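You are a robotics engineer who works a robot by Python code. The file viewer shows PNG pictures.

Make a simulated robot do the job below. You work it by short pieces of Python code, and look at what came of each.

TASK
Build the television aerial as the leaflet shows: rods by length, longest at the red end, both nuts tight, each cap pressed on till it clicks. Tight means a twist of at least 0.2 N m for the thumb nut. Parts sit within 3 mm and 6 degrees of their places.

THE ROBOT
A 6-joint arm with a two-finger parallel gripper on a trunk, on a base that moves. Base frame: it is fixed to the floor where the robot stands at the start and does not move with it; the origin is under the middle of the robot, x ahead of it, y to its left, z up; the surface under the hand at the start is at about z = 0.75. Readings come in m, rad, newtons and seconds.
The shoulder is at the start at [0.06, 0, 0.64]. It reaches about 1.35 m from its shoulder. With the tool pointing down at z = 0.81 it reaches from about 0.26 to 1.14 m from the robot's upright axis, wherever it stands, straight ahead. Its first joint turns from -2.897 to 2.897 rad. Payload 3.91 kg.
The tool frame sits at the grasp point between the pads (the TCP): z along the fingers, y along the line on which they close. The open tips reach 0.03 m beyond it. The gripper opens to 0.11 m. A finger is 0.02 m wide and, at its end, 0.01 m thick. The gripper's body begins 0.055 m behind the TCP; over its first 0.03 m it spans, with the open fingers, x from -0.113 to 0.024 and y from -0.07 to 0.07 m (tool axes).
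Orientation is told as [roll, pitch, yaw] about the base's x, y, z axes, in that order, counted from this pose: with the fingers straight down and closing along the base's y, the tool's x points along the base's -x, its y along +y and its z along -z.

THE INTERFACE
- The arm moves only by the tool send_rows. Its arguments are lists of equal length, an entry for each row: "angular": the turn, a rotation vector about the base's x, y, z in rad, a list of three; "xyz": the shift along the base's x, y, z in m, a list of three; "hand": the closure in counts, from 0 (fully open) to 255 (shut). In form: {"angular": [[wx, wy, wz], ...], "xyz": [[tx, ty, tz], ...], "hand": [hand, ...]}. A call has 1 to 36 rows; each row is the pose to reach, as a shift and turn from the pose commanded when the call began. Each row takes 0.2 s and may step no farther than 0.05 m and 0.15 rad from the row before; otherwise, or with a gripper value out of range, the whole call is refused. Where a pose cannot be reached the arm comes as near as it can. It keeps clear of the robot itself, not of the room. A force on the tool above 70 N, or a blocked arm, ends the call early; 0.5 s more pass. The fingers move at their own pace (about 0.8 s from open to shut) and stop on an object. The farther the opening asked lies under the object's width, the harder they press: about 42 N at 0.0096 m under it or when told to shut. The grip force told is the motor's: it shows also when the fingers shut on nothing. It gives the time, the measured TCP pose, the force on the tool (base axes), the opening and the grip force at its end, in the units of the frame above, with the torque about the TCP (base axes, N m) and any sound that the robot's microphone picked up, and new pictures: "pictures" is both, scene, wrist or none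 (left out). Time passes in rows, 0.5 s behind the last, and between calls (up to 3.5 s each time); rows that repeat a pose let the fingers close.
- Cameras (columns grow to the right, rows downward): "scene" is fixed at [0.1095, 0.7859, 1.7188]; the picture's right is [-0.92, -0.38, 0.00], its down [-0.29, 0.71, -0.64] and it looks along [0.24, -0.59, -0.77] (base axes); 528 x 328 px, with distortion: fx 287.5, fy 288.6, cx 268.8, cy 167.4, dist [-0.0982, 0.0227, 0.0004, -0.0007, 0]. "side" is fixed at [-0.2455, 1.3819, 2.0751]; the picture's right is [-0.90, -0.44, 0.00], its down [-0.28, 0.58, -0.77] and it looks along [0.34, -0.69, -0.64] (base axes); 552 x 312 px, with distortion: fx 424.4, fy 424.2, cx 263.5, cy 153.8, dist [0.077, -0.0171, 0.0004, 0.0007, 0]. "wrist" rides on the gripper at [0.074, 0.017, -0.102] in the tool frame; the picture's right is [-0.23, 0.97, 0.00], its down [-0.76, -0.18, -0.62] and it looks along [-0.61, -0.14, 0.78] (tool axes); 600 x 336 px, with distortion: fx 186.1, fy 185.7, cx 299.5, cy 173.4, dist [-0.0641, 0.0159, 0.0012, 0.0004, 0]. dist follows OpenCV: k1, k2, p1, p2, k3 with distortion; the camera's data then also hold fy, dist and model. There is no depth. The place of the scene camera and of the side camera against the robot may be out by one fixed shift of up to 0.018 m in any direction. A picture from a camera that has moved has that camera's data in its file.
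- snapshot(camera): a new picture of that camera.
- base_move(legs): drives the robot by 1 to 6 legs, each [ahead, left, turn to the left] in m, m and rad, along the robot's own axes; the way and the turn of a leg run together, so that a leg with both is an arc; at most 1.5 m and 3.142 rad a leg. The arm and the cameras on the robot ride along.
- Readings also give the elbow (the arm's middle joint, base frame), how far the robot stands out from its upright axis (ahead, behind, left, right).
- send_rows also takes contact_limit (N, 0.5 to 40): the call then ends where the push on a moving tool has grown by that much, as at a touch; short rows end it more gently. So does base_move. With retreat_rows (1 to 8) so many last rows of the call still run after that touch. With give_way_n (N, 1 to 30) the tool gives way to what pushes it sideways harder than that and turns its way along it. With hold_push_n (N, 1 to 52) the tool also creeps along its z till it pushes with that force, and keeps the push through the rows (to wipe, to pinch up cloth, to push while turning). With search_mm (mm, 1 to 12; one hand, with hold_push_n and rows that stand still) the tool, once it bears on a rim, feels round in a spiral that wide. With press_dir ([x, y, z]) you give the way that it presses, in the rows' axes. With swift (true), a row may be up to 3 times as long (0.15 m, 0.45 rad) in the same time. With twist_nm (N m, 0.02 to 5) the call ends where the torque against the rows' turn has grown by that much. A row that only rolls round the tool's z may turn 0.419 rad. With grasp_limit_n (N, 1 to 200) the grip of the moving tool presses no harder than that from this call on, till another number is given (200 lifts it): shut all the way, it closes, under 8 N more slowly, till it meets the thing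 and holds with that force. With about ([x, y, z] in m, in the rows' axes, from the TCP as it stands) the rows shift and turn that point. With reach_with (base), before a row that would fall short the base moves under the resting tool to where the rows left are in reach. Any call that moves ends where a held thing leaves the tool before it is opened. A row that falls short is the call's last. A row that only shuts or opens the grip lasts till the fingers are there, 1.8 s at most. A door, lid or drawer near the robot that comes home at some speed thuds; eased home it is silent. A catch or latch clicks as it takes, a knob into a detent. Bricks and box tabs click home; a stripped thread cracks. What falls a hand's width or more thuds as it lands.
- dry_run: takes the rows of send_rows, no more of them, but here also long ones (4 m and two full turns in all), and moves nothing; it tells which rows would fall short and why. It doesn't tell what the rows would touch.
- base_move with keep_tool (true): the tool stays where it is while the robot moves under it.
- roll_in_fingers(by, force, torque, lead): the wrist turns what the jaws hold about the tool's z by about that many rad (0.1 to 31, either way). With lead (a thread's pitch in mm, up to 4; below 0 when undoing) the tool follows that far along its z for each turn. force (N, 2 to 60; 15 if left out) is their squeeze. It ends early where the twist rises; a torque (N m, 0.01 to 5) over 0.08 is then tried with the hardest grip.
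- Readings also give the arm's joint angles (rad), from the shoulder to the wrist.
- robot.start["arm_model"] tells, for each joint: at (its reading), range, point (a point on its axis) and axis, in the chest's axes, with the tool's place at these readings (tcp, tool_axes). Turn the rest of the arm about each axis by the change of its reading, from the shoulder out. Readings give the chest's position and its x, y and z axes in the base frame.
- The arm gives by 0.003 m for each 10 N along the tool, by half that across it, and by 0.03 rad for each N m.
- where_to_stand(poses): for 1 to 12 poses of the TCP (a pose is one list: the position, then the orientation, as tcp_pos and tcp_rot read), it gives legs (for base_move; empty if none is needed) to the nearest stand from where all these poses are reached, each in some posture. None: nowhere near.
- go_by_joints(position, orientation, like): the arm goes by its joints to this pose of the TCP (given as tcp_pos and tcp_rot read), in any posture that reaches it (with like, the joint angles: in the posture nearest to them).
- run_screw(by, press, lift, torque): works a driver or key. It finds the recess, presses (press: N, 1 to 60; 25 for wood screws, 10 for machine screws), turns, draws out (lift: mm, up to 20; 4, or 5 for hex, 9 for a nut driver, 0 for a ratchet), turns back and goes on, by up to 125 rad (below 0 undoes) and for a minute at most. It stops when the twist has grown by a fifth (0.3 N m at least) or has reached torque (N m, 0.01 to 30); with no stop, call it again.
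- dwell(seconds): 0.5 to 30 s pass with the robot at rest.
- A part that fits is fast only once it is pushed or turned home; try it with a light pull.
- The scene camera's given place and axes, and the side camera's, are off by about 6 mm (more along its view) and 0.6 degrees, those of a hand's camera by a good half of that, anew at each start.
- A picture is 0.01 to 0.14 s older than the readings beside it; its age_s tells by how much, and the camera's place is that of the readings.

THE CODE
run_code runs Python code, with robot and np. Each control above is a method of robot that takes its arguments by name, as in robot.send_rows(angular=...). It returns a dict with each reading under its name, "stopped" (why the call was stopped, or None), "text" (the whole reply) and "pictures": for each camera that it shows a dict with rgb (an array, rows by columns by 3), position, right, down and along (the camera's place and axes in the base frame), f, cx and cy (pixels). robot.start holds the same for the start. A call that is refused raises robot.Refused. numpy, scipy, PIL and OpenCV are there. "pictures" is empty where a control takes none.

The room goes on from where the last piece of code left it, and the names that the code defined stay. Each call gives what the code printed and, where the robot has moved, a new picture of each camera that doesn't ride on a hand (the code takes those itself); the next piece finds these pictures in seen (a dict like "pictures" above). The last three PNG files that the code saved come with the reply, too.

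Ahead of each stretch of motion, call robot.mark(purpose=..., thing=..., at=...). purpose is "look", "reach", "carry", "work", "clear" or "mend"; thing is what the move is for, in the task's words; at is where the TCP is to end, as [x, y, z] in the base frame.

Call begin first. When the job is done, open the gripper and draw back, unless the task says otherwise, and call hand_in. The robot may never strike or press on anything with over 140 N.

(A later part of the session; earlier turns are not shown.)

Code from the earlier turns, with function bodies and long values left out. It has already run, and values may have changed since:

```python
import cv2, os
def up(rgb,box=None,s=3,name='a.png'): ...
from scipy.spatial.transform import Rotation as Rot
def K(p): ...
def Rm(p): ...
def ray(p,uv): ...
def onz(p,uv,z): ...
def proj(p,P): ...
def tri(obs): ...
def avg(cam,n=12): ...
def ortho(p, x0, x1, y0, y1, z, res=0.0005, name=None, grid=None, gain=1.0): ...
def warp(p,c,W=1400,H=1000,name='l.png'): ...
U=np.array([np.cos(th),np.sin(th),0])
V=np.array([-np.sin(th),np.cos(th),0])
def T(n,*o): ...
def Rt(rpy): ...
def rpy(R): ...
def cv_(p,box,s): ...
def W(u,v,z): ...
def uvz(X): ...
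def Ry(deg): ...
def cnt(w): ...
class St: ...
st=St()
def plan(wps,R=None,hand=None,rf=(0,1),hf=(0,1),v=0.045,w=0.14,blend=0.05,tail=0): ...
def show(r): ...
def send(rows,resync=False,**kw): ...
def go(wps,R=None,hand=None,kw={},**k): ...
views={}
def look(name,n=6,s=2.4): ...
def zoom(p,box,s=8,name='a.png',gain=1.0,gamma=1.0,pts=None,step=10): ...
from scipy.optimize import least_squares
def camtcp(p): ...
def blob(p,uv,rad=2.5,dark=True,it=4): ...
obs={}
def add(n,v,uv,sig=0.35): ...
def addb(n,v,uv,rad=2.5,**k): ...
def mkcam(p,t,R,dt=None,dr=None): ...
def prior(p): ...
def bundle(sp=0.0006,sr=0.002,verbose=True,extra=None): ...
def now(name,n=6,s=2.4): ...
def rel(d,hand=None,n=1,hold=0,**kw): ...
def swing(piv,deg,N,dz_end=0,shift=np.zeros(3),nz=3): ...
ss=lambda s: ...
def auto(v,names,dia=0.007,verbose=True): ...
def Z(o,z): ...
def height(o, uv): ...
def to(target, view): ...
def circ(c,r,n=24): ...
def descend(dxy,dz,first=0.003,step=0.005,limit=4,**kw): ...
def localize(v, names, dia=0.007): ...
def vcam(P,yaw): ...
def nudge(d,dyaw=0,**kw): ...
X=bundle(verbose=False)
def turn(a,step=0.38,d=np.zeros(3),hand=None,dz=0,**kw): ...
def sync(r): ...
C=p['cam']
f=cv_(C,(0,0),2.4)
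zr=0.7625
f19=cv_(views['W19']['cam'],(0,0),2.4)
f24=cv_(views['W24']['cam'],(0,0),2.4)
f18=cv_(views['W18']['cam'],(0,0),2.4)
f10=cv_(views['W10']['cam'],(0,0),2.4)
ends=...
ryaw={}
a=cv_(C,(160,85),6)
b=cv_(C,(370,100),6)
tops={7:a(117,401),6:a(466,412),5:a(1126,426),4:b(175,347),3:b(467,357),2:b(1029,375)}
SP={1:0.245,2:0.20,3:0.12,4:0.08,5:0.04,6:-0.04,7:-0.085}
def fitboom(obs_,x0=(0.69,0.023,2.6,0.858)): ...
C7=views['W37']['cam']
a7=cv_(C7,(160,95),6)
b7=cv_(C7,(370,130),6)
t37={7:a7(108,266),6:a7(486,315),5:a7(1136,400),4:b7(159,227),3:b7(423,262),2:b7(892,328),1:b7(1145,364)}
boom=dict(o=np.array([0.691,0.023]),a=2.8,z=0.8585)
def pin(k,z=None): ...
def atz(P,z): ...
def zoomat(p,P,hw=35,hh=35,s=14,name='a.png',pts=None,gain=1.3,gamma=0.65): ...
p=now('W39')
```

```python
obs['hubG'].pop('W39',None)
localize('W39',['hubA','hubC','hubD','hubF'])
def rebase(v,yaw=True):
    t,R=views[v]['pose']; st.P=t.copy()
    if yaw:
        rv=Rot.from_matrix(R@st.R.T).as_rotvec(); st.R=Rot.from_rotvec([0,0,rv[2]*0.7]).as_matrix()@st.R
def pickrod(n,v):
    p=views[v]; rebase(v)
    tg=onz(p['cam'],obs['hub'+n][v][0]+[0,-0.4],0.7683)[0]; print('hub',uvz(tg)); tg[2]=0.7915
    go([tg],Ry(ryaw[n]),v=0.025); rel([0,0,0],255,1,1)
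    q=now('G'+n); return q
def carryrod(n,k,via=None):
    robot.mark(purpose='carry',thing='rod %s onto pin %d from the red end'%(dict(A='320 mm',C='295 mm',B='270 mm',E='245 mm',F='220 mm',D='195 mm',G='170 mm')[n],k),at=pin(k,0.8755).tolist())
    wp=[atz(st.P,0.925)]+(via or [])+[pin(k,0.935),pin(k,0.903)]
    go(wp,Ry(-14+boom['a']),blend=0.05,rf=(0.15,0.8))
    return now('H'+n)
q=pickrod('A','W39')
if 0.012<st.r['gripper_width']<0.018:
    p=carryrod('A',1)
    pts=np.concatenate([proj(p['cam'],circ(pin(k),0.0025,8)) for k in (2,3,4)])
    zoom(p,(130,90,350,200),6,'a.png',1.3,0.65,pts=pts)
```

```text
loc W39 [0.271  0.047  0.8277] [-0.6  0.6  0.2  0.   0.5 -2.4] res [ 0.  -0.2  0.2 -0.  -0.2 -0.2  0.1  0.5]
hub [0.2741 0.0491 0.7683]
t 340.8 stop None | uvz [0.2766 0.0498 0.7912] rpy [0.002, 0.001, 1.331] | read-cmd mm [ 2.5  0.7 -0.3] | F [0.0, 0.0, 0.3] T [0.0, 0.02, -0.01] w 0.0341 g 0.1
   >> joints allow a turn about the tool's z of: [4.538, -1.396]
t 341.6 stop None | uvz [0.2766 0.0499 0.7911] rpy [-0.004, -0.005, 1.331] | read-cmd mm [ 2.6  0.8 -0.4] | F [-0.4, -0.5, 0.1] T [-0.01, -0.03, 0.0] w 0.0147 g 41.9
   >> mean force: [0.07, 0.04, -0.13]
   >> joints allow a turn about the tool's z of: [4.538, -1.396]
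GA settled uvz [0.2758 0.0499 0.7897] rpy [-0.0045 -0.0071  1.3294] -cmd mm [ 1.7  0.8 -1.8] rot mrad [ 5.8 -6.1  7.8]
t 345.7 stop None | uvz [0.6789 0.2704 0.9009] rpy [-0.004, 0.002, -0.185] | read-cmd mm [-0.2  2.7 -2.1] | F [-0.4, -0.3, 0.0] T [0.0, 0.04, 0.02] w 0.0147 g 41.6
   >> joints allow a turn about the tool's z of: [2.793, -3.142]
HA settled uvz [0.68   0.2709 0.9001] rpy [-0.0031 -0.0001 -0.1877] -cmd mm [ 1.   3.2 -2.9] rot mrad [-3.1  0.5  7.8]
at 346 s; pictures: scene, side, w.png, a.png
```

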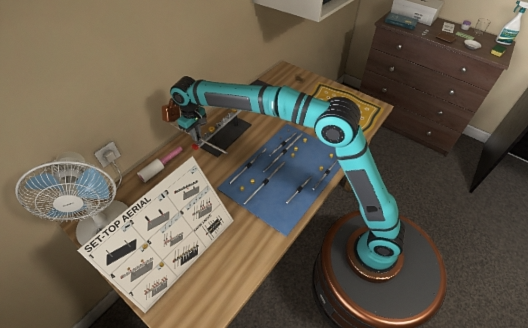

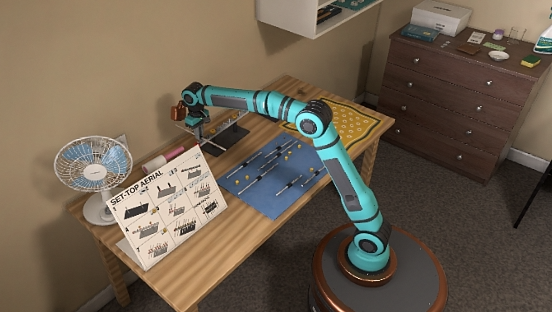

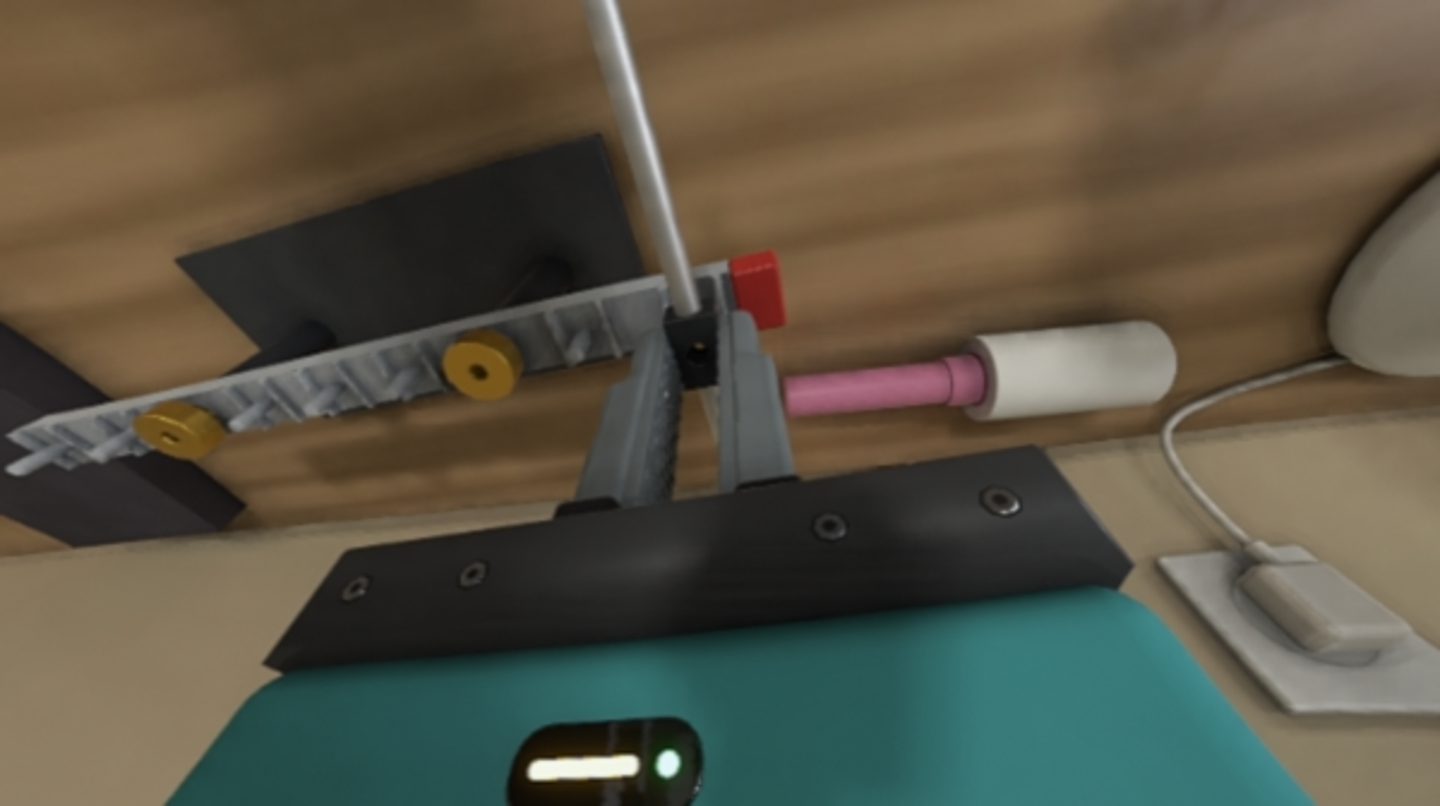

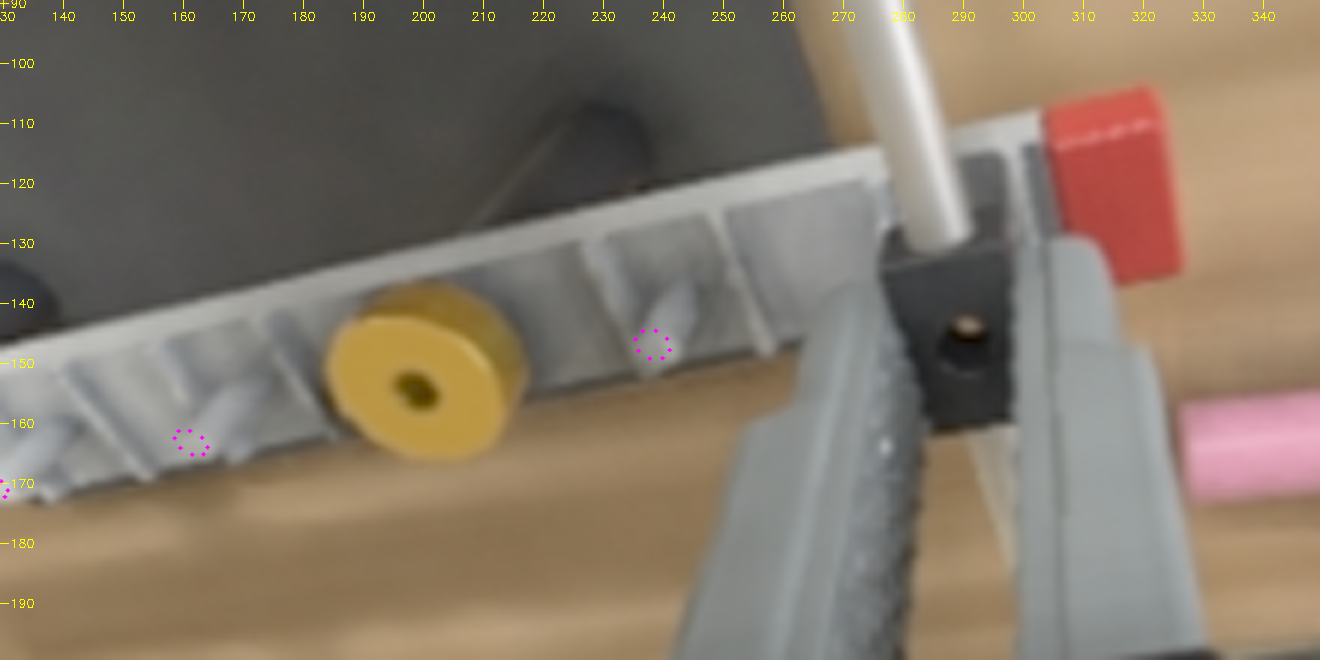

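```python
from scipy.ndimage import map_coordinates, gaussian_filter
def bpt(x,s,c,z):
    a_=np.radians(x[2]); s=np.asarray(s,float); c=np.asarray(c,float)+0*s; z=np.asarray(z,float)+0*s
    u_=x[0]-s*np.sin(a_)+c*np.cos(a_); v_=x[1]+s*np.cos(a_)+c*np.sin(a_)
    return u_[:,None]*U+v_[:,None]*V+z[:,None]*np.array([0,0,1.])
dims=dict(zt=0.840,hw=0.012,zn=0.856,rn=0.0133)
def occl(p,w,rod=True):
    CT=mkcam(p,np.zeros(3),np.eye(3)); m=np.zeros((336,600),np.uint8)
    def box(xs,ys,zs):
        q=proj(CT,[[x,y,z] for x in xs for y in ys for z in zs]); cv2.fillConvexPoly(m,cv2.convexHull(q.astype(np.float32)).astype(np.int32),1)
    for sd in (1,-1): box((-.011,.011),(sd*w/2,sd*(w/2+.012)),(-.05,.031)); box((-.011,.011),(sd*w/2,sd*(w/2+.016)),(-.05,.012))
    if rod: box((-.1,.1),(-.006,.006),(.022,.036)); box((-.015,.015),(-.009,.009),(.02,.037))
    cv2.fillPoly(m,[np.array([[100,336],[108,274],[143,226],[433,182],[478,234],[560,336]])],1)
    return cv2.dilate(m,np.ones((5,5),np.uint8))
def edges(p,x,mask,rng=3.0):
    C=p['cam']; img=gaussian_filter(p['f32'],(0.5,0.5,0)); g=img.mean(2); yel=(img[...,0]+img[...,1])/2-img[...,2]; yel=yel/(g+10)*100
    out=[]; cam_c=(uvz(C['position'])[:2]-x[:2])@[np.cos(np.radians(x[2])),np.sin(np.radians(x[2]))]; sg=np.sign(cam_c)
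    def probe(fn,fin,ch,sign,kind,thr):
        A=proj(C,fn(x)); B=proj(C,fin(x)); 
        for i in range(1,len(A)-1):
            tg=A[i+1]-A[i-1]; n_=np.array([-tg[1],tg[0]]); n_/=np.linalg.norm(n_)
            if (B[i]-A[i])@n_>0: n_=-n_   # points outward
            if not(6<A[i][0]<594 and 6<A[i][1]<330) or mask[int(A[i][1]),int(A[i][0])]: continue
            ts=np.arange(-rng-.5,rng+.51,.125); pr=map_coordinates(ch,(A[i][None]+ts[:,None]*n_).T[::-1],order=3,prefilter=False)
            gr=-(pr[8:]-pr[:-8])*sign; j=np.argmax(gr)
            if 0<j<len(gr)-1 and gr[j]>thr: out.append((fn,i,A[i]+ts[j+4]*n_,n_,kind))
    s=np.arange(-0.095,0.25,0.003)
    probe(lambda x:bpt(x,s,sg*dims['hw'],dims['zt']-0.012),lambda x:bpt(x,s,0,dims['zt']),g,1,'near',6)
    probe(lambda x:bpt(x,s,-sg*dims['hw'],dims['zt']),lambda x:bpt(x,s,0,dims['zt']),-yel,1,'far',5)
    for s0 in (0,0.16):
        cs=uvz(C['position'])-uvz(bpt(x,[s0],0,0.85)[0]); a0=np.arctan2(cs[0],cs[1])+np.radians(x[2])
        for off,dz in ((0,-0.010),(np.pi,0)):
            an=a0+off+np.linspace(-1.45,1.45,25)
            probe(lambda x,an=an,s0=s0,dz=dz:bpt(x,s0+dims['rn']*np.cos(an),dims['rn']*np.sin(an),dims['zn']+dz),lambda x,s0=s0,dz=dz:bpt(x,s0+0*an,0,dims['zn']+dz),yel,1,'nut%d'%(s0>0),8)
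    return out
def fitview(v,mask=None,name=None,box=None,sa=0.3,freez=True,rod=True):
    p=views[v]; x=np.r_[boom['o'],boom['a']]; x0=x.copy(); C=p['cam']
    if mask is None: mask=occl(p,p['w'],rod)
    for rng in (3.5,2.0):
        E=edges(p,x,mask,rng); fns=list({e[0] for e in E})
        def rs(y):
            A={f_:proj(C,f_(y[:3])+[0,0,y[3]]) for f_ in fns}
            return np.array([(A[e[0]][e[1]]-e[2])@e[3] for e in E])
        wt=np.array([0.5 if e[4].startswith('nut') else 0.8 for e in E])*2
        s=least_squares(lambda y:np.r_[rs(y)/wt,(y[2]-x0[2])/sa,y[3]/0.0007],np.r_[x,0],x_scale=[.001,.001,.1,.001],loss='soft_l1',f_scale=0.7); x=s.x[:3]
    r_=rs(s.x); print(v,'fit',s.x,{k:(sum(e[4]==k for e in E),round(float(np.median([q for q,e in zip(r_,E) if e[4]==k] or [0])),2)) for k in ('near','far','nut0','nut1')},'rms',round(float(np.median(abs(r_))),2))
    p['boom']=s.x
    if name: zoom(p,box or (0,90,400,210),3.5 if box is None else 1400/(box[2]-box[0]),name,1.3,0.65,pts=[e[2] for e in E]+[proj(C,bpt(x,[SP[k]],0,boom['z']+s.x[3]))[0] for k in SP])
    return s.x
for v_ in ('W37','W38'): views[v_]['w']=0.031 if v_=='W37' else 0.025; fitview(v_,rod=False)
fitview('HA',name='a.png',box=(0,90,350,210))
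CT=mkcam(views['HA'],np.zeros(3),np.eye(3))
zoom(views['HA'],(270,120,310,170),20,'b.png',2,0.6,pts=proj(CT,circ([0,0,0.0222],0.0035,12)));
```

```text
W37 fit [ 0.6906  0.0237  2.5741 -0.0008] {'near': (107, -0.07), 'far': (67, -0.54), 'nut0': (35, 0.2), 'nut1': (44, 0.04)} rms 0.23
W38 fit [0.6923 0.0214 2.7681 0.0001] {'near': (109, 0.02), 'far': (53, -0.46), 'nut0': (25, 0.09), 'nut1': (46, 0.08)} rms 0.2
HA fit [ 0.6919  0.0221  2.7345 -0.0003] {'near': (107, -0.18), 'far': (51, -1.43), 'nut0': (40, 0.12), 'nut1': (46, -0.07)} rms 0.31
at 346 s; pictures: a.png, b.png
```

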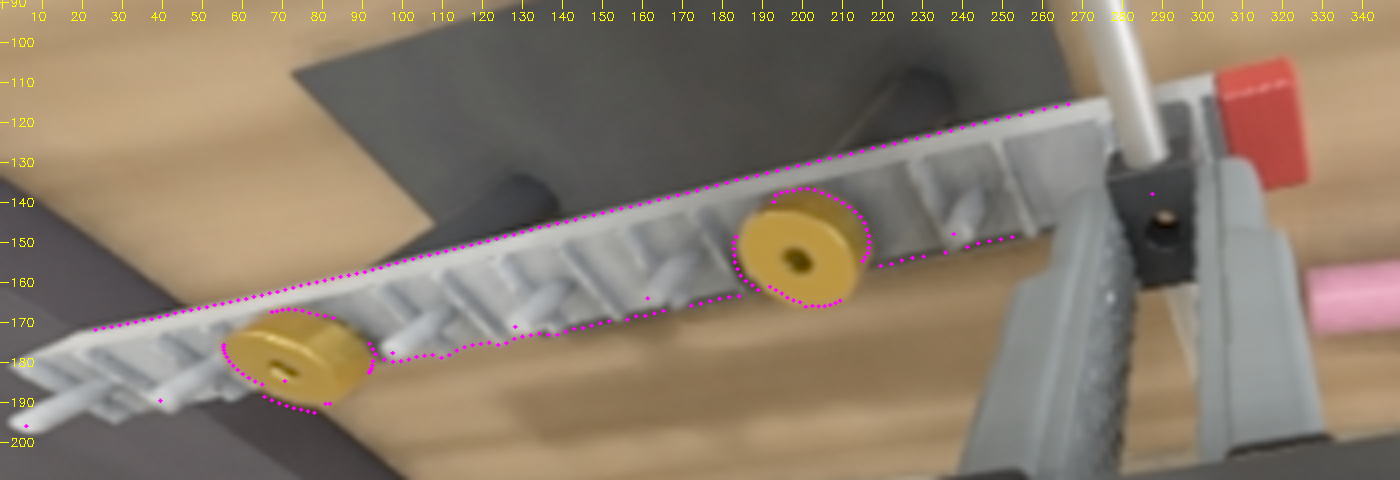

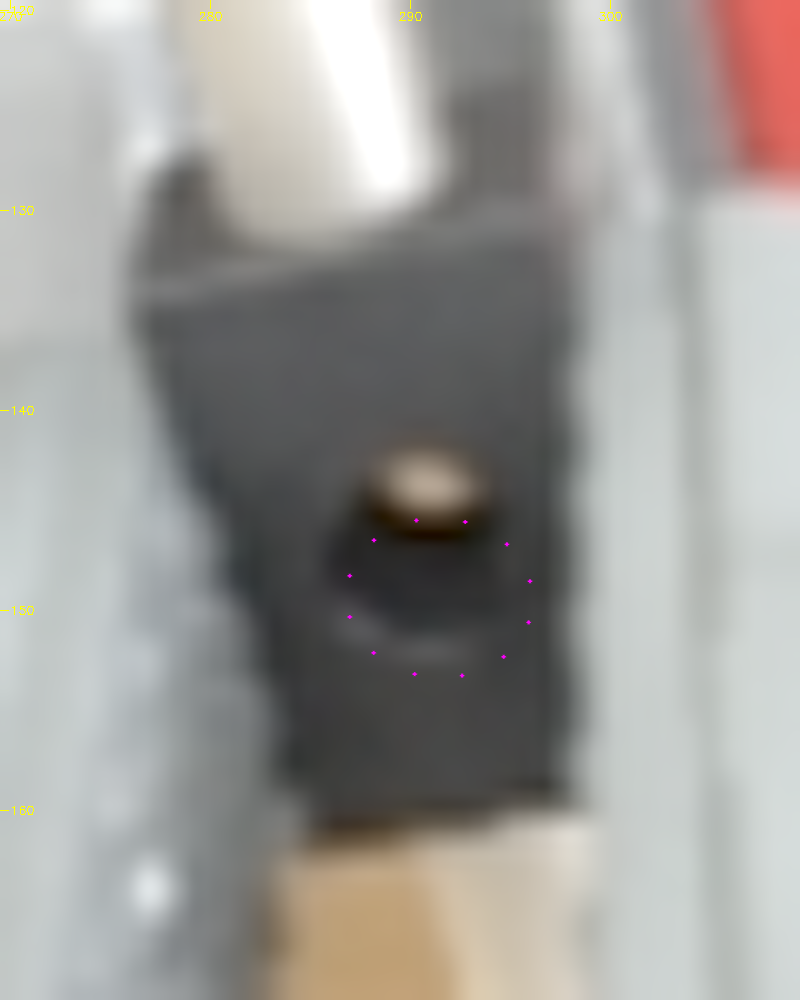

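```python
dims['hw']=0.0125
def hubtool(v,zt):
    # hub's place in the tool frame from its near and far top edges, and the rod's line from its sides
    p=views[v]; CT=mkcam(p,np.zeros(3),np.eye(3)); g=gaussian_filter(p['f32'].mean(2),0.5)
    def samp(P): return map_coordinates(g,proj(CT,P).T[::-1],order=3,prefilter=False)
    xs=np.arange(-0.019,-0.007,0.0001); pr=np.mean([samp(np.c_[xs,0*xs+y,0*xs+zt]) for y in (-0.003,-0.001,0.001,0.003)],0)
    gr=pr[:-8]-pr[8:]; xf=xs[4+np.argmax(gr)]
    xs=np.arange(0.007,0.02,0.0001); pr=np.mean([samp(np.c_[xs,0*xs+y,0*xs+zt]) for y in (-0.002,-0.001,0.0)],0)
    gr=pr[8:]-pr[:-8]; xn=xs[4+np.argmax(gr)]
    ys=np.arange(-0.008,0.008,0.0001); mids=[]
    for x in (0.025,0.04,0.055,0.07,0.08):
        pr=np.mean([samp(np.c_[0*ys+x+dx,ys,0*ys+zt+0.006]) for dx in (-.002,0,.002)],0); gr=pr[8:]-pr[:-8]
        mids.append((x,ys[4+np.argmax(gr)],ys[4+np.argmin(gr)]))
    print('hub far',round(xf,4),'near(rod start)',round(xn,4),'rod edges',np.round(mids,4).tolist())
    return xf,xn
b=cv_(CT,(270,120),20)
print(onz(CT,b(418,550)[1],0.0222),onz(CT,b(200,292)[1],0.0222),onz(CT,b(500,225)[1],0.0222),onz(CT,b(440,826)[1],0.0222))
hubtool('HA',0.0222)
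x=fitview('HA'); t,R=views['HA']['pose']
Pn=bpt(x,[SP[1]],0,boom['z'])[0]; h_t=np.array([0.0012,-0.0004,0.0345]); print(uvz(Pn),uvz(t+R@h_t),np.degrees(rpy(R)[2])+14,x[2])
```

```text
[[ 0.0022 -0.0002  0.0222]] [[ 0.0143 -0.0052  0.0222]] [[0.0144 0.0059 0.0222]] [[-0.0101 -0.0025  0.0222]]
hub far -0.0107 near(rod start) 0.0154 rod edges [[0.025, 0.0005, 0.0029], [0.04, 0.0006, 0.0027], [0.055, 0.0007, 0.0029], [0.07, 0.0008, 0.0029], [0.08, 0.0009, 0.0029]]
HA fit [ 0.6922  0.022   2.7306 -0.0004] {'near': (107, 0.04), 'far': (55, -0.95), 'nut0': (40, -0.07), 'nut1': (46, -0.2)} rms 0.23
[0.6805 0.2667 0.8585] [0.6789 0.2703 0.8656] 3.2464905416876846 2.7305903612538467
at 346 s; pictures: none, as the robot has not moved
```

```python
def offset(v,k,h_t,**kw):
    x=fitview(v,**kw); t,R=views[v]['pose']; Pn=bpt(x,[SP[k]],0,boom['z']+x[3])[0]; H=t+R@h_t
    dy=np.radians(x[2]-14)-rpy(R)[2]; d_=Pn-H
    print('  to go: u,v,z mm',np.round(uvz(d_)*1e3,1),'yaw mrad',round(dy*1e3,1)); return d_,dy
h_t=np.array([0.0021,-0.0002,0.0345])
d_,dy=offset('HA',1,h_t)
r=nudge(atz(d_,-0.003),dy)
p=now('HA2'); d_,dy=offset('HA2',1,h_t)
```

```text
HA fit [ 0.6922  0.022   2.7306 -0.0004] {'near': (107, 0.04), 'far': (55, -0.95), 'nut0': (40, -0.07), 'nut1': (46, -0.2)} rms 0.23
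  to go: u,v,z mm [ 2.6 -3.8 -7.5] yaw mrad -9.0
t 346.5 stop None | uvz [0.6831 0.266  0.8969] rpy [0.0, -0.001, -0.2] | read-cmd mm [ 1.6  2.1 -3.1] | F [-0.6, 0.1, -1.0] T [-0.03, 0.0, 0.01] w 0.0147 g 42.0
   >> joints allow a turn about the tool's z of: [2.793, -3.142]
HA2 settled uvz [0.6829 0.2673 0.8967] rpy [ 0.0003 -0.0029 -0.2016] -cmd mm [ 1.3  3.4 -3.3] rot mrad [-0.3 -2.9  2.9]
HA2 fit [ 0.6913  0.0227  2.7612 -0.0003] {'near': (106, -0.04), 'far': (49, -1.23), 'nut0': (35, -0.06), 'nut1': (45, -0.05)} rms 0.31
  to go: u,v,z mm [-1.4  0.3 -4. ] yaw mrad 5.4
at 347 s; pictures: scene, side, w.png
```

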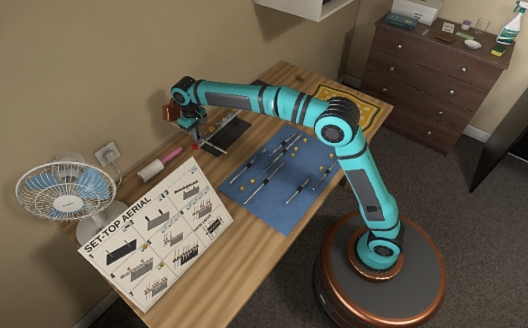

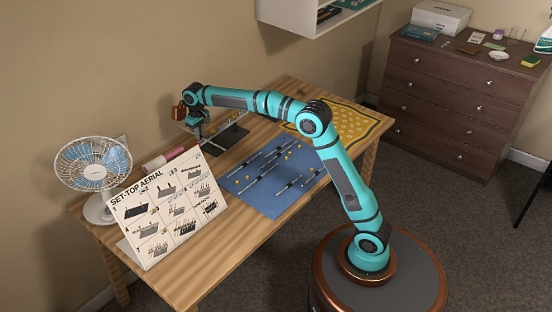

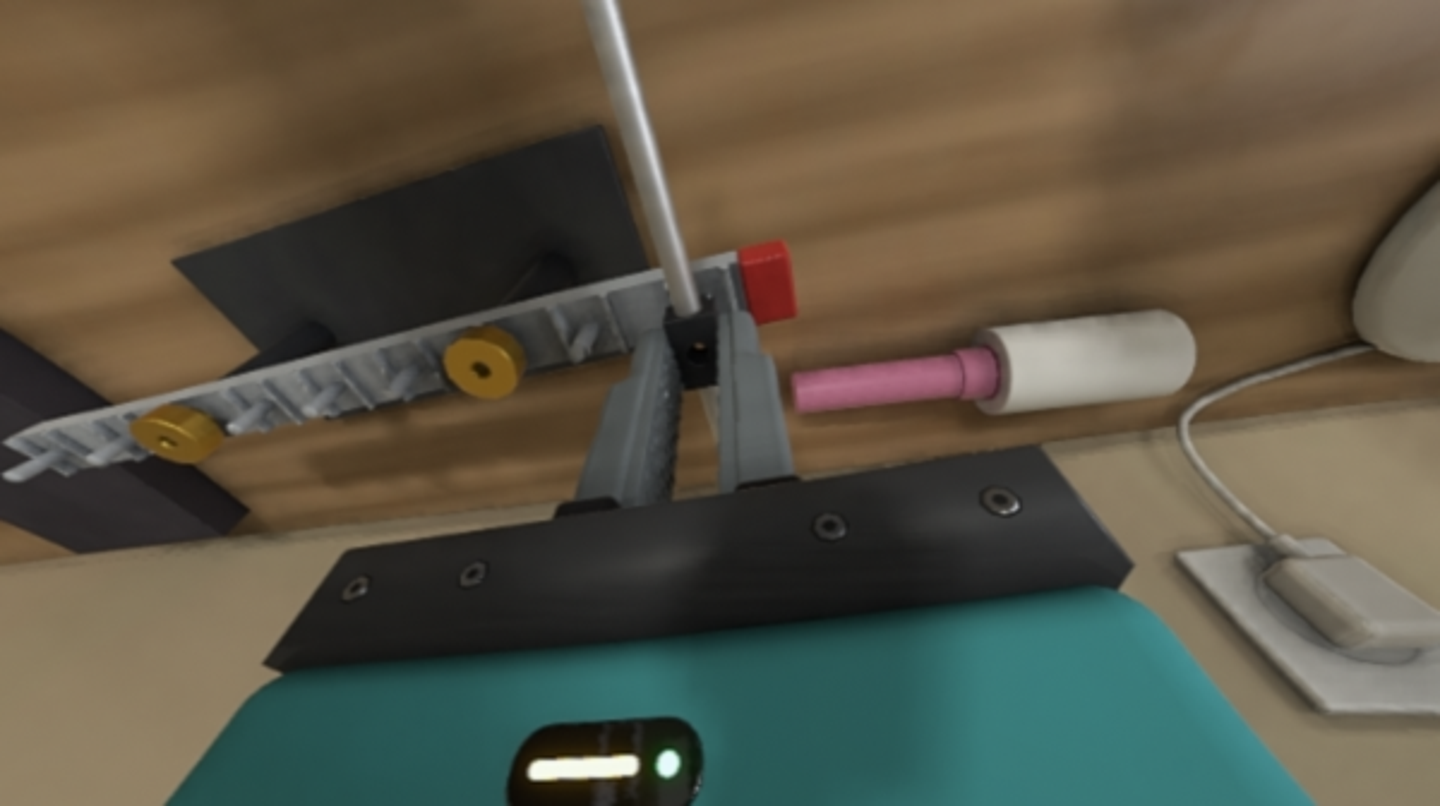

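```python
r=descend(W(-0.0009,0.0002,0),0.026,first=0.002,step=0.003,limit=8)
p=now('HA3'); d_,dy=offset('HA3',1,h_t)
```

```text
t 349.4 stop stopped in row 10: the force on the tool changed by as much as was asked; the commanded pose now lies on the row's line, as far along as the tool got | uvz [0.6834 0.2678 0.8755] rpy [0.002, 0.0, -0.2] | read-cmd mm [2.7 3.7 1.5] | F [-0.7, 3.2, 2.0] T [0.1, -0.02, -0.03] w 0.0147 g 42.1
   >> joints allow a turn about the tool's z of: [2.793, -3.142]
   >> stopped in row 10: the force on the tool changed by as much as was asked; the commanded pose now lies on the row's line, as far along as the tool got
HA3 settled uvz [0.6826 0.2667 0.8759] rpy [ 0.0008 -0.0009 -0.2014] -cmd mm [-0.9 -1.1  0.4] rot mrad [-1.3 -0.7 -1.4]
HA3 fit [0.6921 0.021  2.8119 0.0003] {'near': (103, 0.15), 'far': (57, 0.03), 'nut0': (36, -0.13), 'nut1': (46, 0.1)} rms 0.39
  to go: u,v,z mm [-0.4 -0.7 17.4] yaw mrad 6.1
at 349 s; pictures: scene, side, w.png
```

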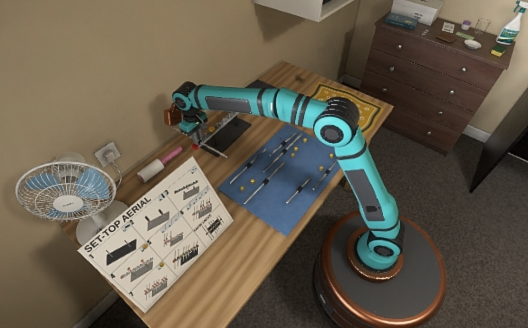

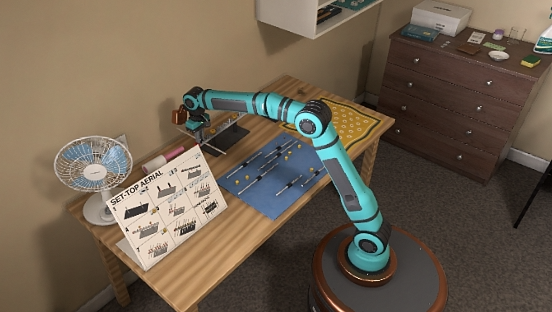

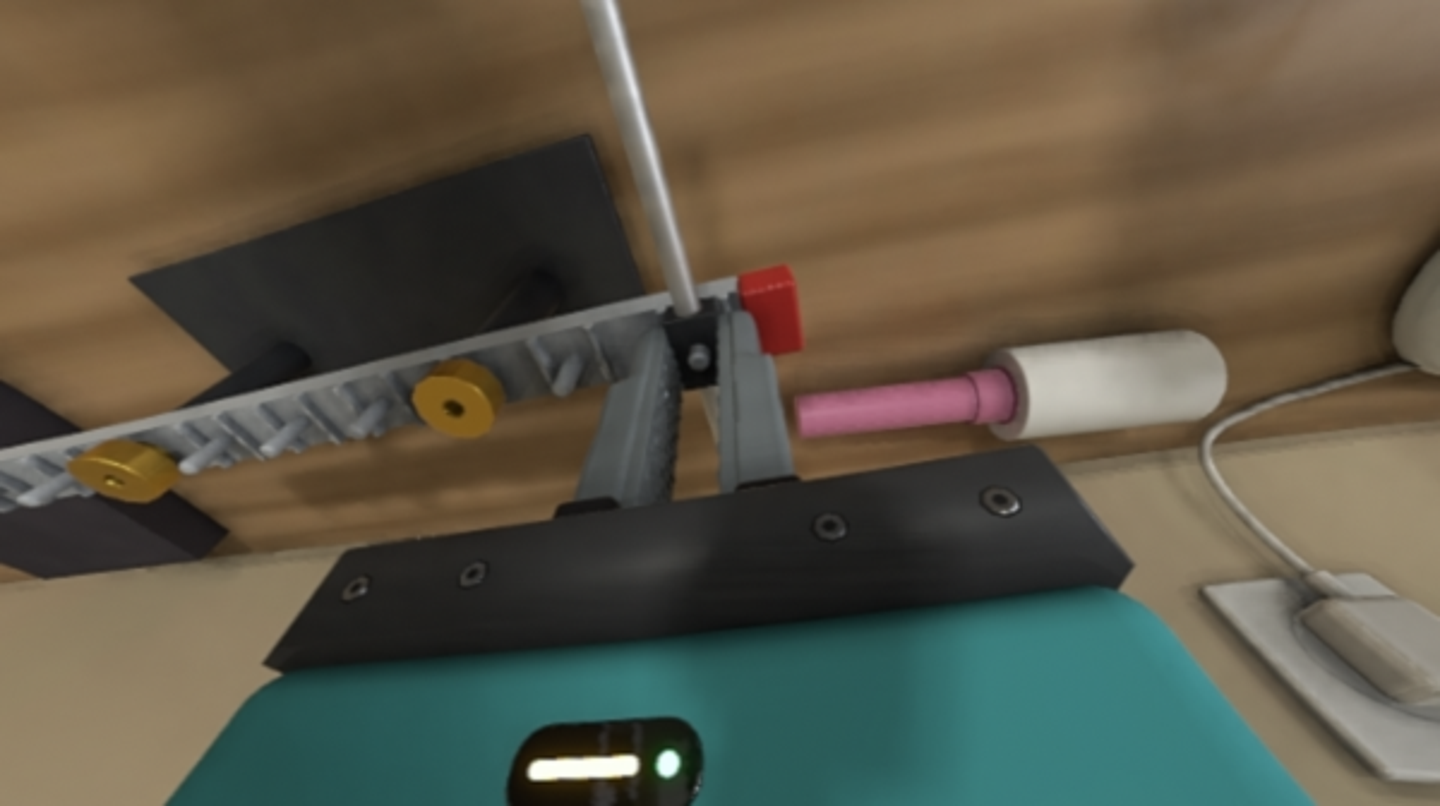

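```python
boom.update(o=np.array([0.6917,0.0221]),a=2.75)
NM=dict(A='320 mm',C='295 mm',B='270 mm',E='245 mm',F='220 mm',D='195 mm',G='170 mm')
def release(thing,w=0.026,dz=-0.0005):
    robot.mark(purpose='clear',thing=thing,at=(st.P+[0,0,0.05]).tolist())
    rel([0,0,dz],cnt(w),1,0)
def reachrod(n,v,via=None):
    robot.mark(purpose='reach',thing='rod '+NM[n],at=atz(X['hub'+n],0.7915).tolist())
    H=X['hub'+n]; d_=atz(st.P-H,0); d_/=np.linalg.norm(d_)
    go([atz(st.P,0.935)]+(via or [atz(H+0.03*d_,0.905)])+[atz(H,0.825)],Ry(ryaw[n]),blend=0.04,rf=(0.1,0.85))
    return now(v)
release('rod 320 mm')
p=reachrod('C','PC')
localize('PC',['hubC','hubD'])
```

```text
t 350.1 stop None | uvz [0.683  0.2647 0.8746] rpy [-0.002, -0.001, -0.2] | read-cmd mm [-0.5 -3.1 -0.4] | F [-0.9, 0.6, 1.3] T [0.07, 0.04, -0.01] w 0.0259 g 0.3
   >> joints allow a turn about the tool's z of: [2.793, -3.142]
t 353.9 stop None | uvz [0.3963 0.0279 0.8256] rpy [-0.007, -0.009, 1.313] | read-cmd mm [-2.5 -2.2  0.6] | F [0.1, 0.1, -0.3] T [-0.01, -0.02, 0.02] w 0.0257 g 0.1
   >> joints allow a turn about the tool's z of: [4.538, -1.396]
PC settled uvz [0.3968 0.0284 0.8255] rpy [-0.0044 -0.0079  1.3134] -cmd mm [-2.  -1.7  0.5] rot mrad [ 6.6 -6.2 -1.9]
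loc PC [0.3974 0.0286 0.8256] [ 0.5 -0.   0.1 -0.  -0.1  0.1] res [-0.1 -0.  -0.   0.1]
at 354 s; pictures: scene, side, w.png
```

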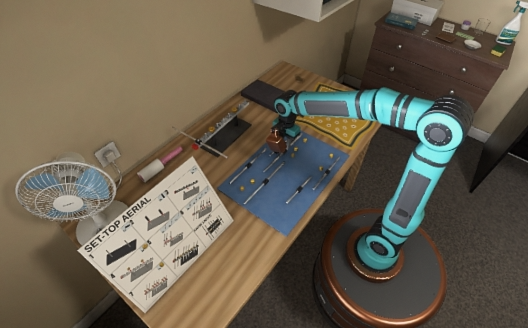

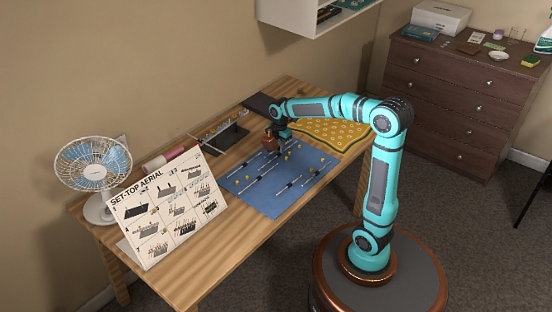

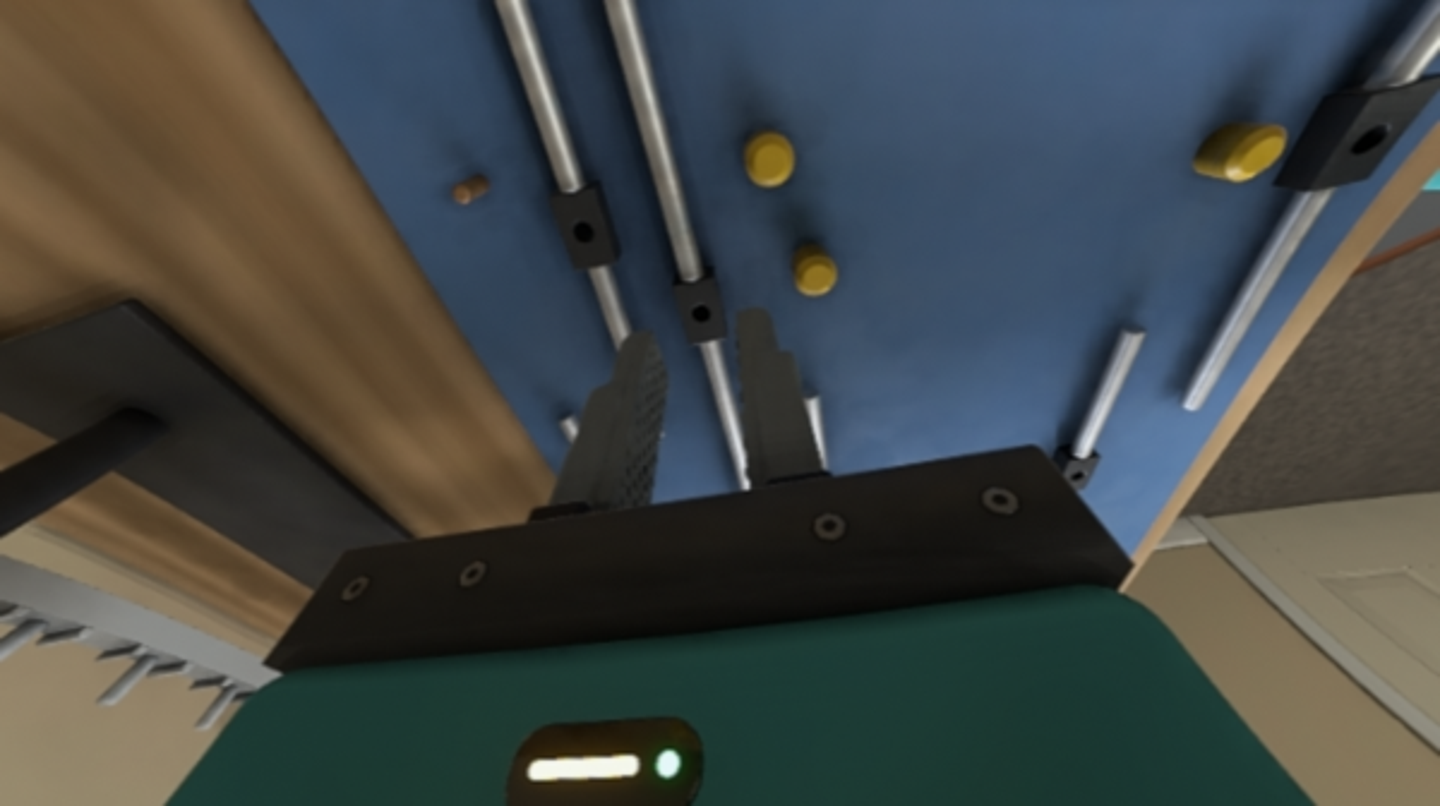

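```python
def send(rows,resync=False,**kw):
    r=robot.send_rows(**rows,**kw)
    st.P=st.P+np.array(rows['xyz'][-1]); st.R=Rot.from_rotvec(rows['angular'][-1]).as_matrix()@st.R; st.hand=rows['hand'][-1]
    st.r=r; show(r)
    if r['stopped'] or resync: st.P=np.array(r['tcp_pos'])
    st.log.append((st.P.copy(),st.R.copy(),r)); return r
def show(r):
    P=np.array(r['tcp_pos'])
    print('t',r['time_s'],'STOP' if r['stopped'] else '','uvz',uvz(P),'rpy',r['tcp_rot'],'d',np.round((uvz(P)-uvz(st.P))*1e3,1),'Fuv',np.round(uvz(r['contact_force']),1),'T',r['torque'],'w',r['gripper_width'],'g',r['grip_force'])
    std=('time_s','tcp_pos','tcp_rot','contact_force','torque','gripper_width','grip_force','joint angles','elbow','robot x','stands out','chest','joints allow')
    for l in r['text'].split('\n'):
        if not l.startswith(std): print('   >>',l[:140])
def rebase(v):
    t,R=views[v]['pose']; st.P=t.copy()
    rv=Rot.from_matrix(R@st.R.T).as_rotvec(); st.R=Rot.from_rotvec(rv*0.5).as_matrix()@st.R
def pickrod(n,v):
    p=views[v]; rebase(v)
    tg=onz(p['cam'],obs['hub'+n][v][0]+[0,-0.4],0.7683)[0]; print('hub',uvz(tg)); tg[2]=0.792
    go([tg],Ry(ryaw[n]),v=0.025); rel([0,0,0],255,1,1)
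    q=now('G'+n); q['zt']=(q['pose'][0][2]+st.r['tcp_pos'][2])/2-0.7683; return q
def carryrod(n,k,via=None):
    robot.mark(purpose='carry',thing='rod %s onto pin %d from the red end'%(NM[n],k),at=pin(k,0.8755).tolist())
    wp=[atz(st.P,0.925)]+(via or [])+[pin(k,0.935),pin(k,0.904)]
    go(wp,Ry(-14+boom['a']),blend=0.05,rf=(0.15,0.8))
    return now('H'+n)
def hubtool(v,zt,name='b.png'):
    p=views[v]; CT=mkcam(p,np.zeros(3),np.eye(3)); g=gaussian_filter(p['f32'].mean(2),0.5)
    def samp(P): return map_coordinates(g,proj(CT,P).T[::-1],order=3,prefilter=False)
    xs=np.arange(-0.019,-0.007,0.0001); pr=np.mean([samp(np.c_[xs,0*xs+y,0*xs+zt]) for y in (-0.003,-0.001,0.001,0.003)],0)
    gr=pr[:-8]-pr[8:]; xf=xs[4+np.argmax(gr)]
    xs=np.arange(0.007,0.02,0.0001); pr=np.mean([samp(np.c_[xs,0*xs+y,0*xs+zt]) for y in (-0.002,-0.001,0.0)],0)
    gr=pr[8:]-pr[:-8]; xn=xs[4+np.argmax(gr)]
    xc=(xf+xn)/2-0.0003; print('hub far',round(xf,4),'near',round(xn,4),'centre',round(xc,4),'zt',round(zt,4))
    if name: zoom(p,(270,120,310,170),14,name,2,0.6,pts=proj(CT,circ([xc,-0.0002,zt],0.0035,12)))
    return np.array([xc,-0.0002,zt+0.012])
q=pickrod('C','PC')
if 0.012<st.r['gripper_width']<0.018:
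    p=carryrod('C',2)
    h_t=hubtool('HC',q['zt']); d_,dy=offset('HC',2,h_t,name='a.png',box=(30,90,400,210))
```

```text
hub [0.3986 0.0296 0.7683]
t 355.0  uvz [0.3989 0.0291 0.7924] rpy [-0.003, 0.004, 1.315] d [ 0.3 -0.6  0.4] Fuv [-0.1  0.3  0.4] T [0.01, -0.01, 0.0] w 0.0257 g 0.0
t 355.7  uvz [0.3984 0.029  0.7921] rpy [-0.001, 0.003, 1.315] d [-0.2 -0.6  0.1] Fuv [-0.6  0.8 -0.3] T [-0.01, 0.01, -0.03] w 0.0149 g 42.0
   >> mean force: [0.37, -0.27, -0.09]
GC settled uvz [0.3981 0.03   0.7915] rpy [-0.0017  0.0021  1.3106] -cmd mm [-0.6  0.4 -0.5] rot mrad [-2.5 -1.2 -4.7]
t 359.7  uvz [0.682  0.2219 0.903 ] rpy [0.001, -0.001, -0.195] d [-0.1  0.  -1. ] Fuv [ 0.8  0.2 -0.6] T [0.03, -0.01, -0.01] w 0.0149 g 41.8
HC settled uvz [0.6816 0.2224 0.9036] rpy [ 0.002  -0.0005 -0.1949] -cmd mm [-0.5  0.5 -0.4] rot mrad [ 1.8 -0.8  1.4]
hub far -0.0132 near 0.0132 centre -0.0003 zt 0.0235
HC fit [ 0.6922  0.0215  2.6617 -0.001 ] {'near': (105, -0.02), 'far': (47, -1.18), 'nut0': (44, 0.01), 'nut1': (32, -0.73)} rms 0.24
  to go: u,v,z mm [  1.   -0.9 -10.5] yaw mrad -3.0
at 360 s; pictures: scene, side, w.png, b.png, a.png
```

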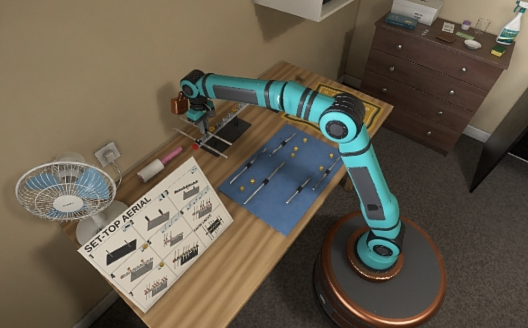

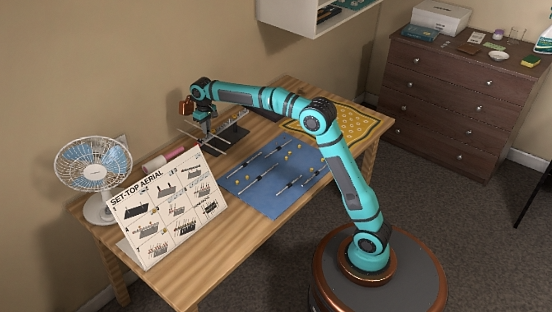

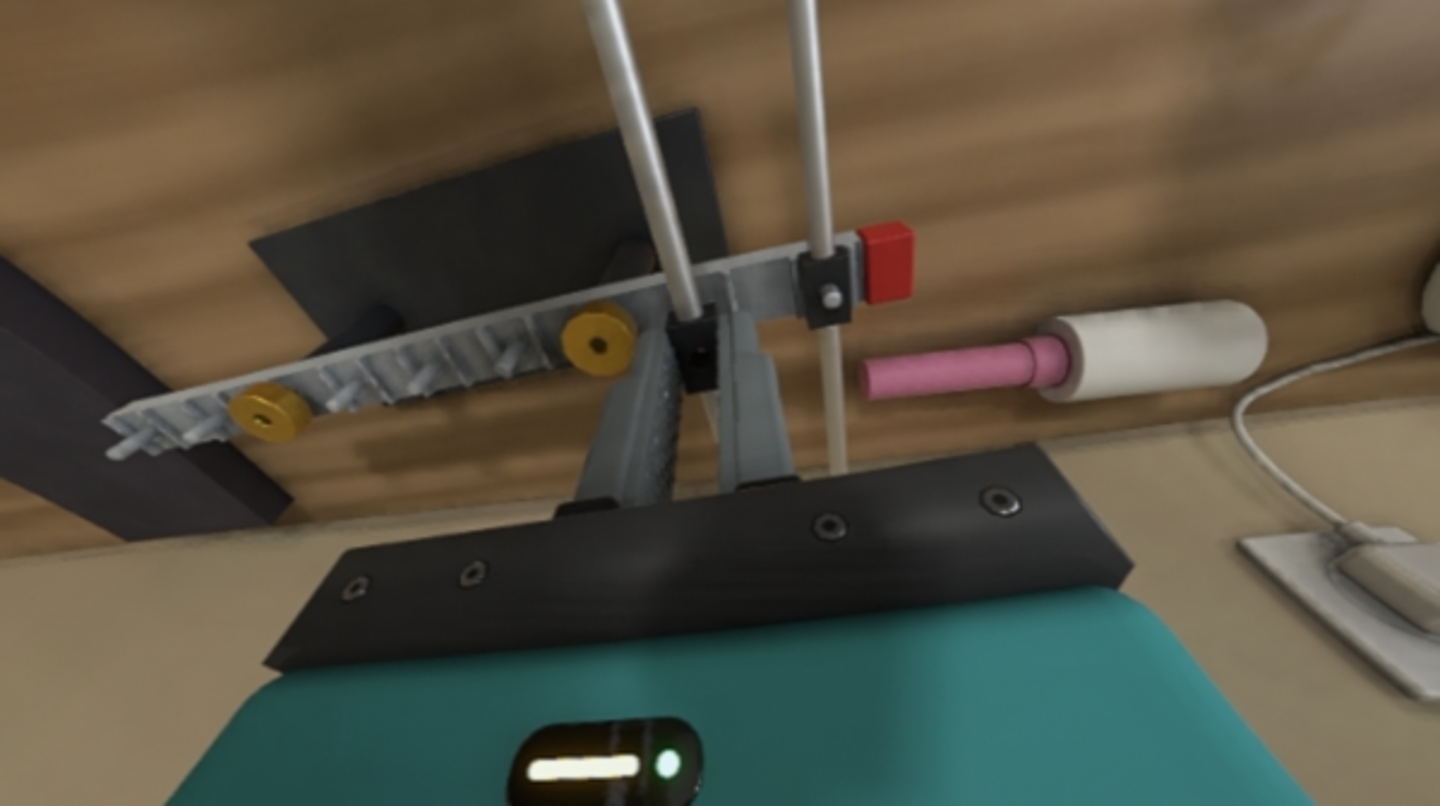

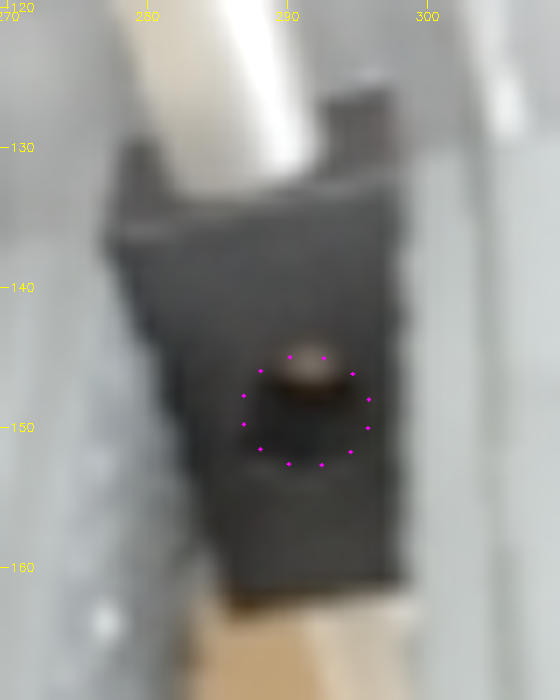

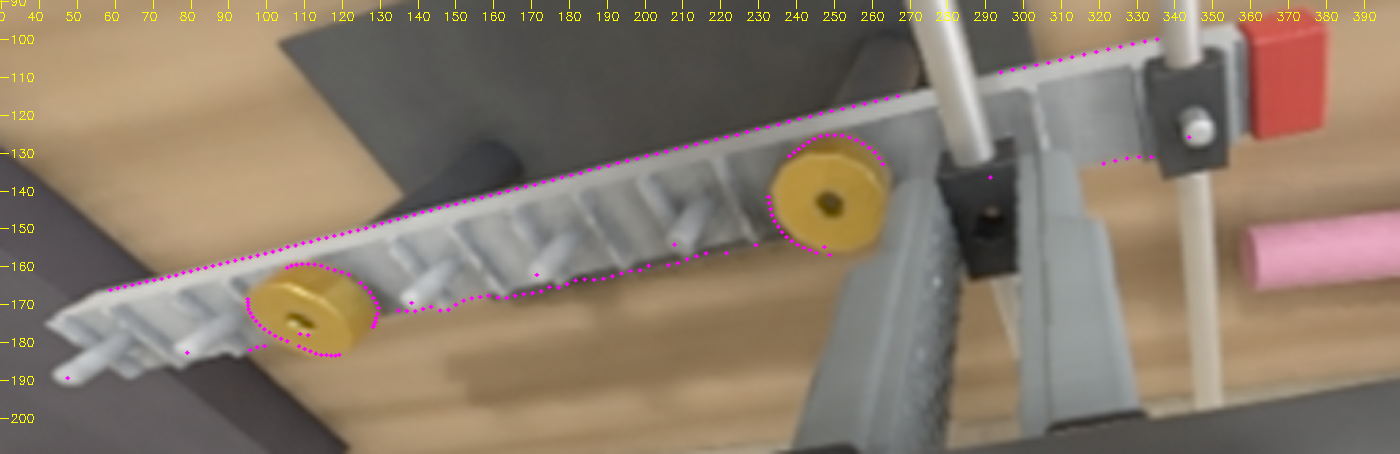

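```python
p=views['HC']; C=p['cam']; x=p['boom']
def pinfit(x,k,z=None): return bpt(x,[SP[k]+0.0011],-0.0004,(boom['z'] if z is None else z)+x[3])[0]
pts=np.concatenate([proj(C,circ(pinfit(x,k),0.0025,10)) for k in SP])
zoom(p,(320,95,370,145),16,'a.png',1.2,0.7,pts=pts); zoom(p,(125,135,235,180),12,'b.png',1.0,1.2,pts=pts);
```

```text
at 360 s; pictures: a.png, b.png
```

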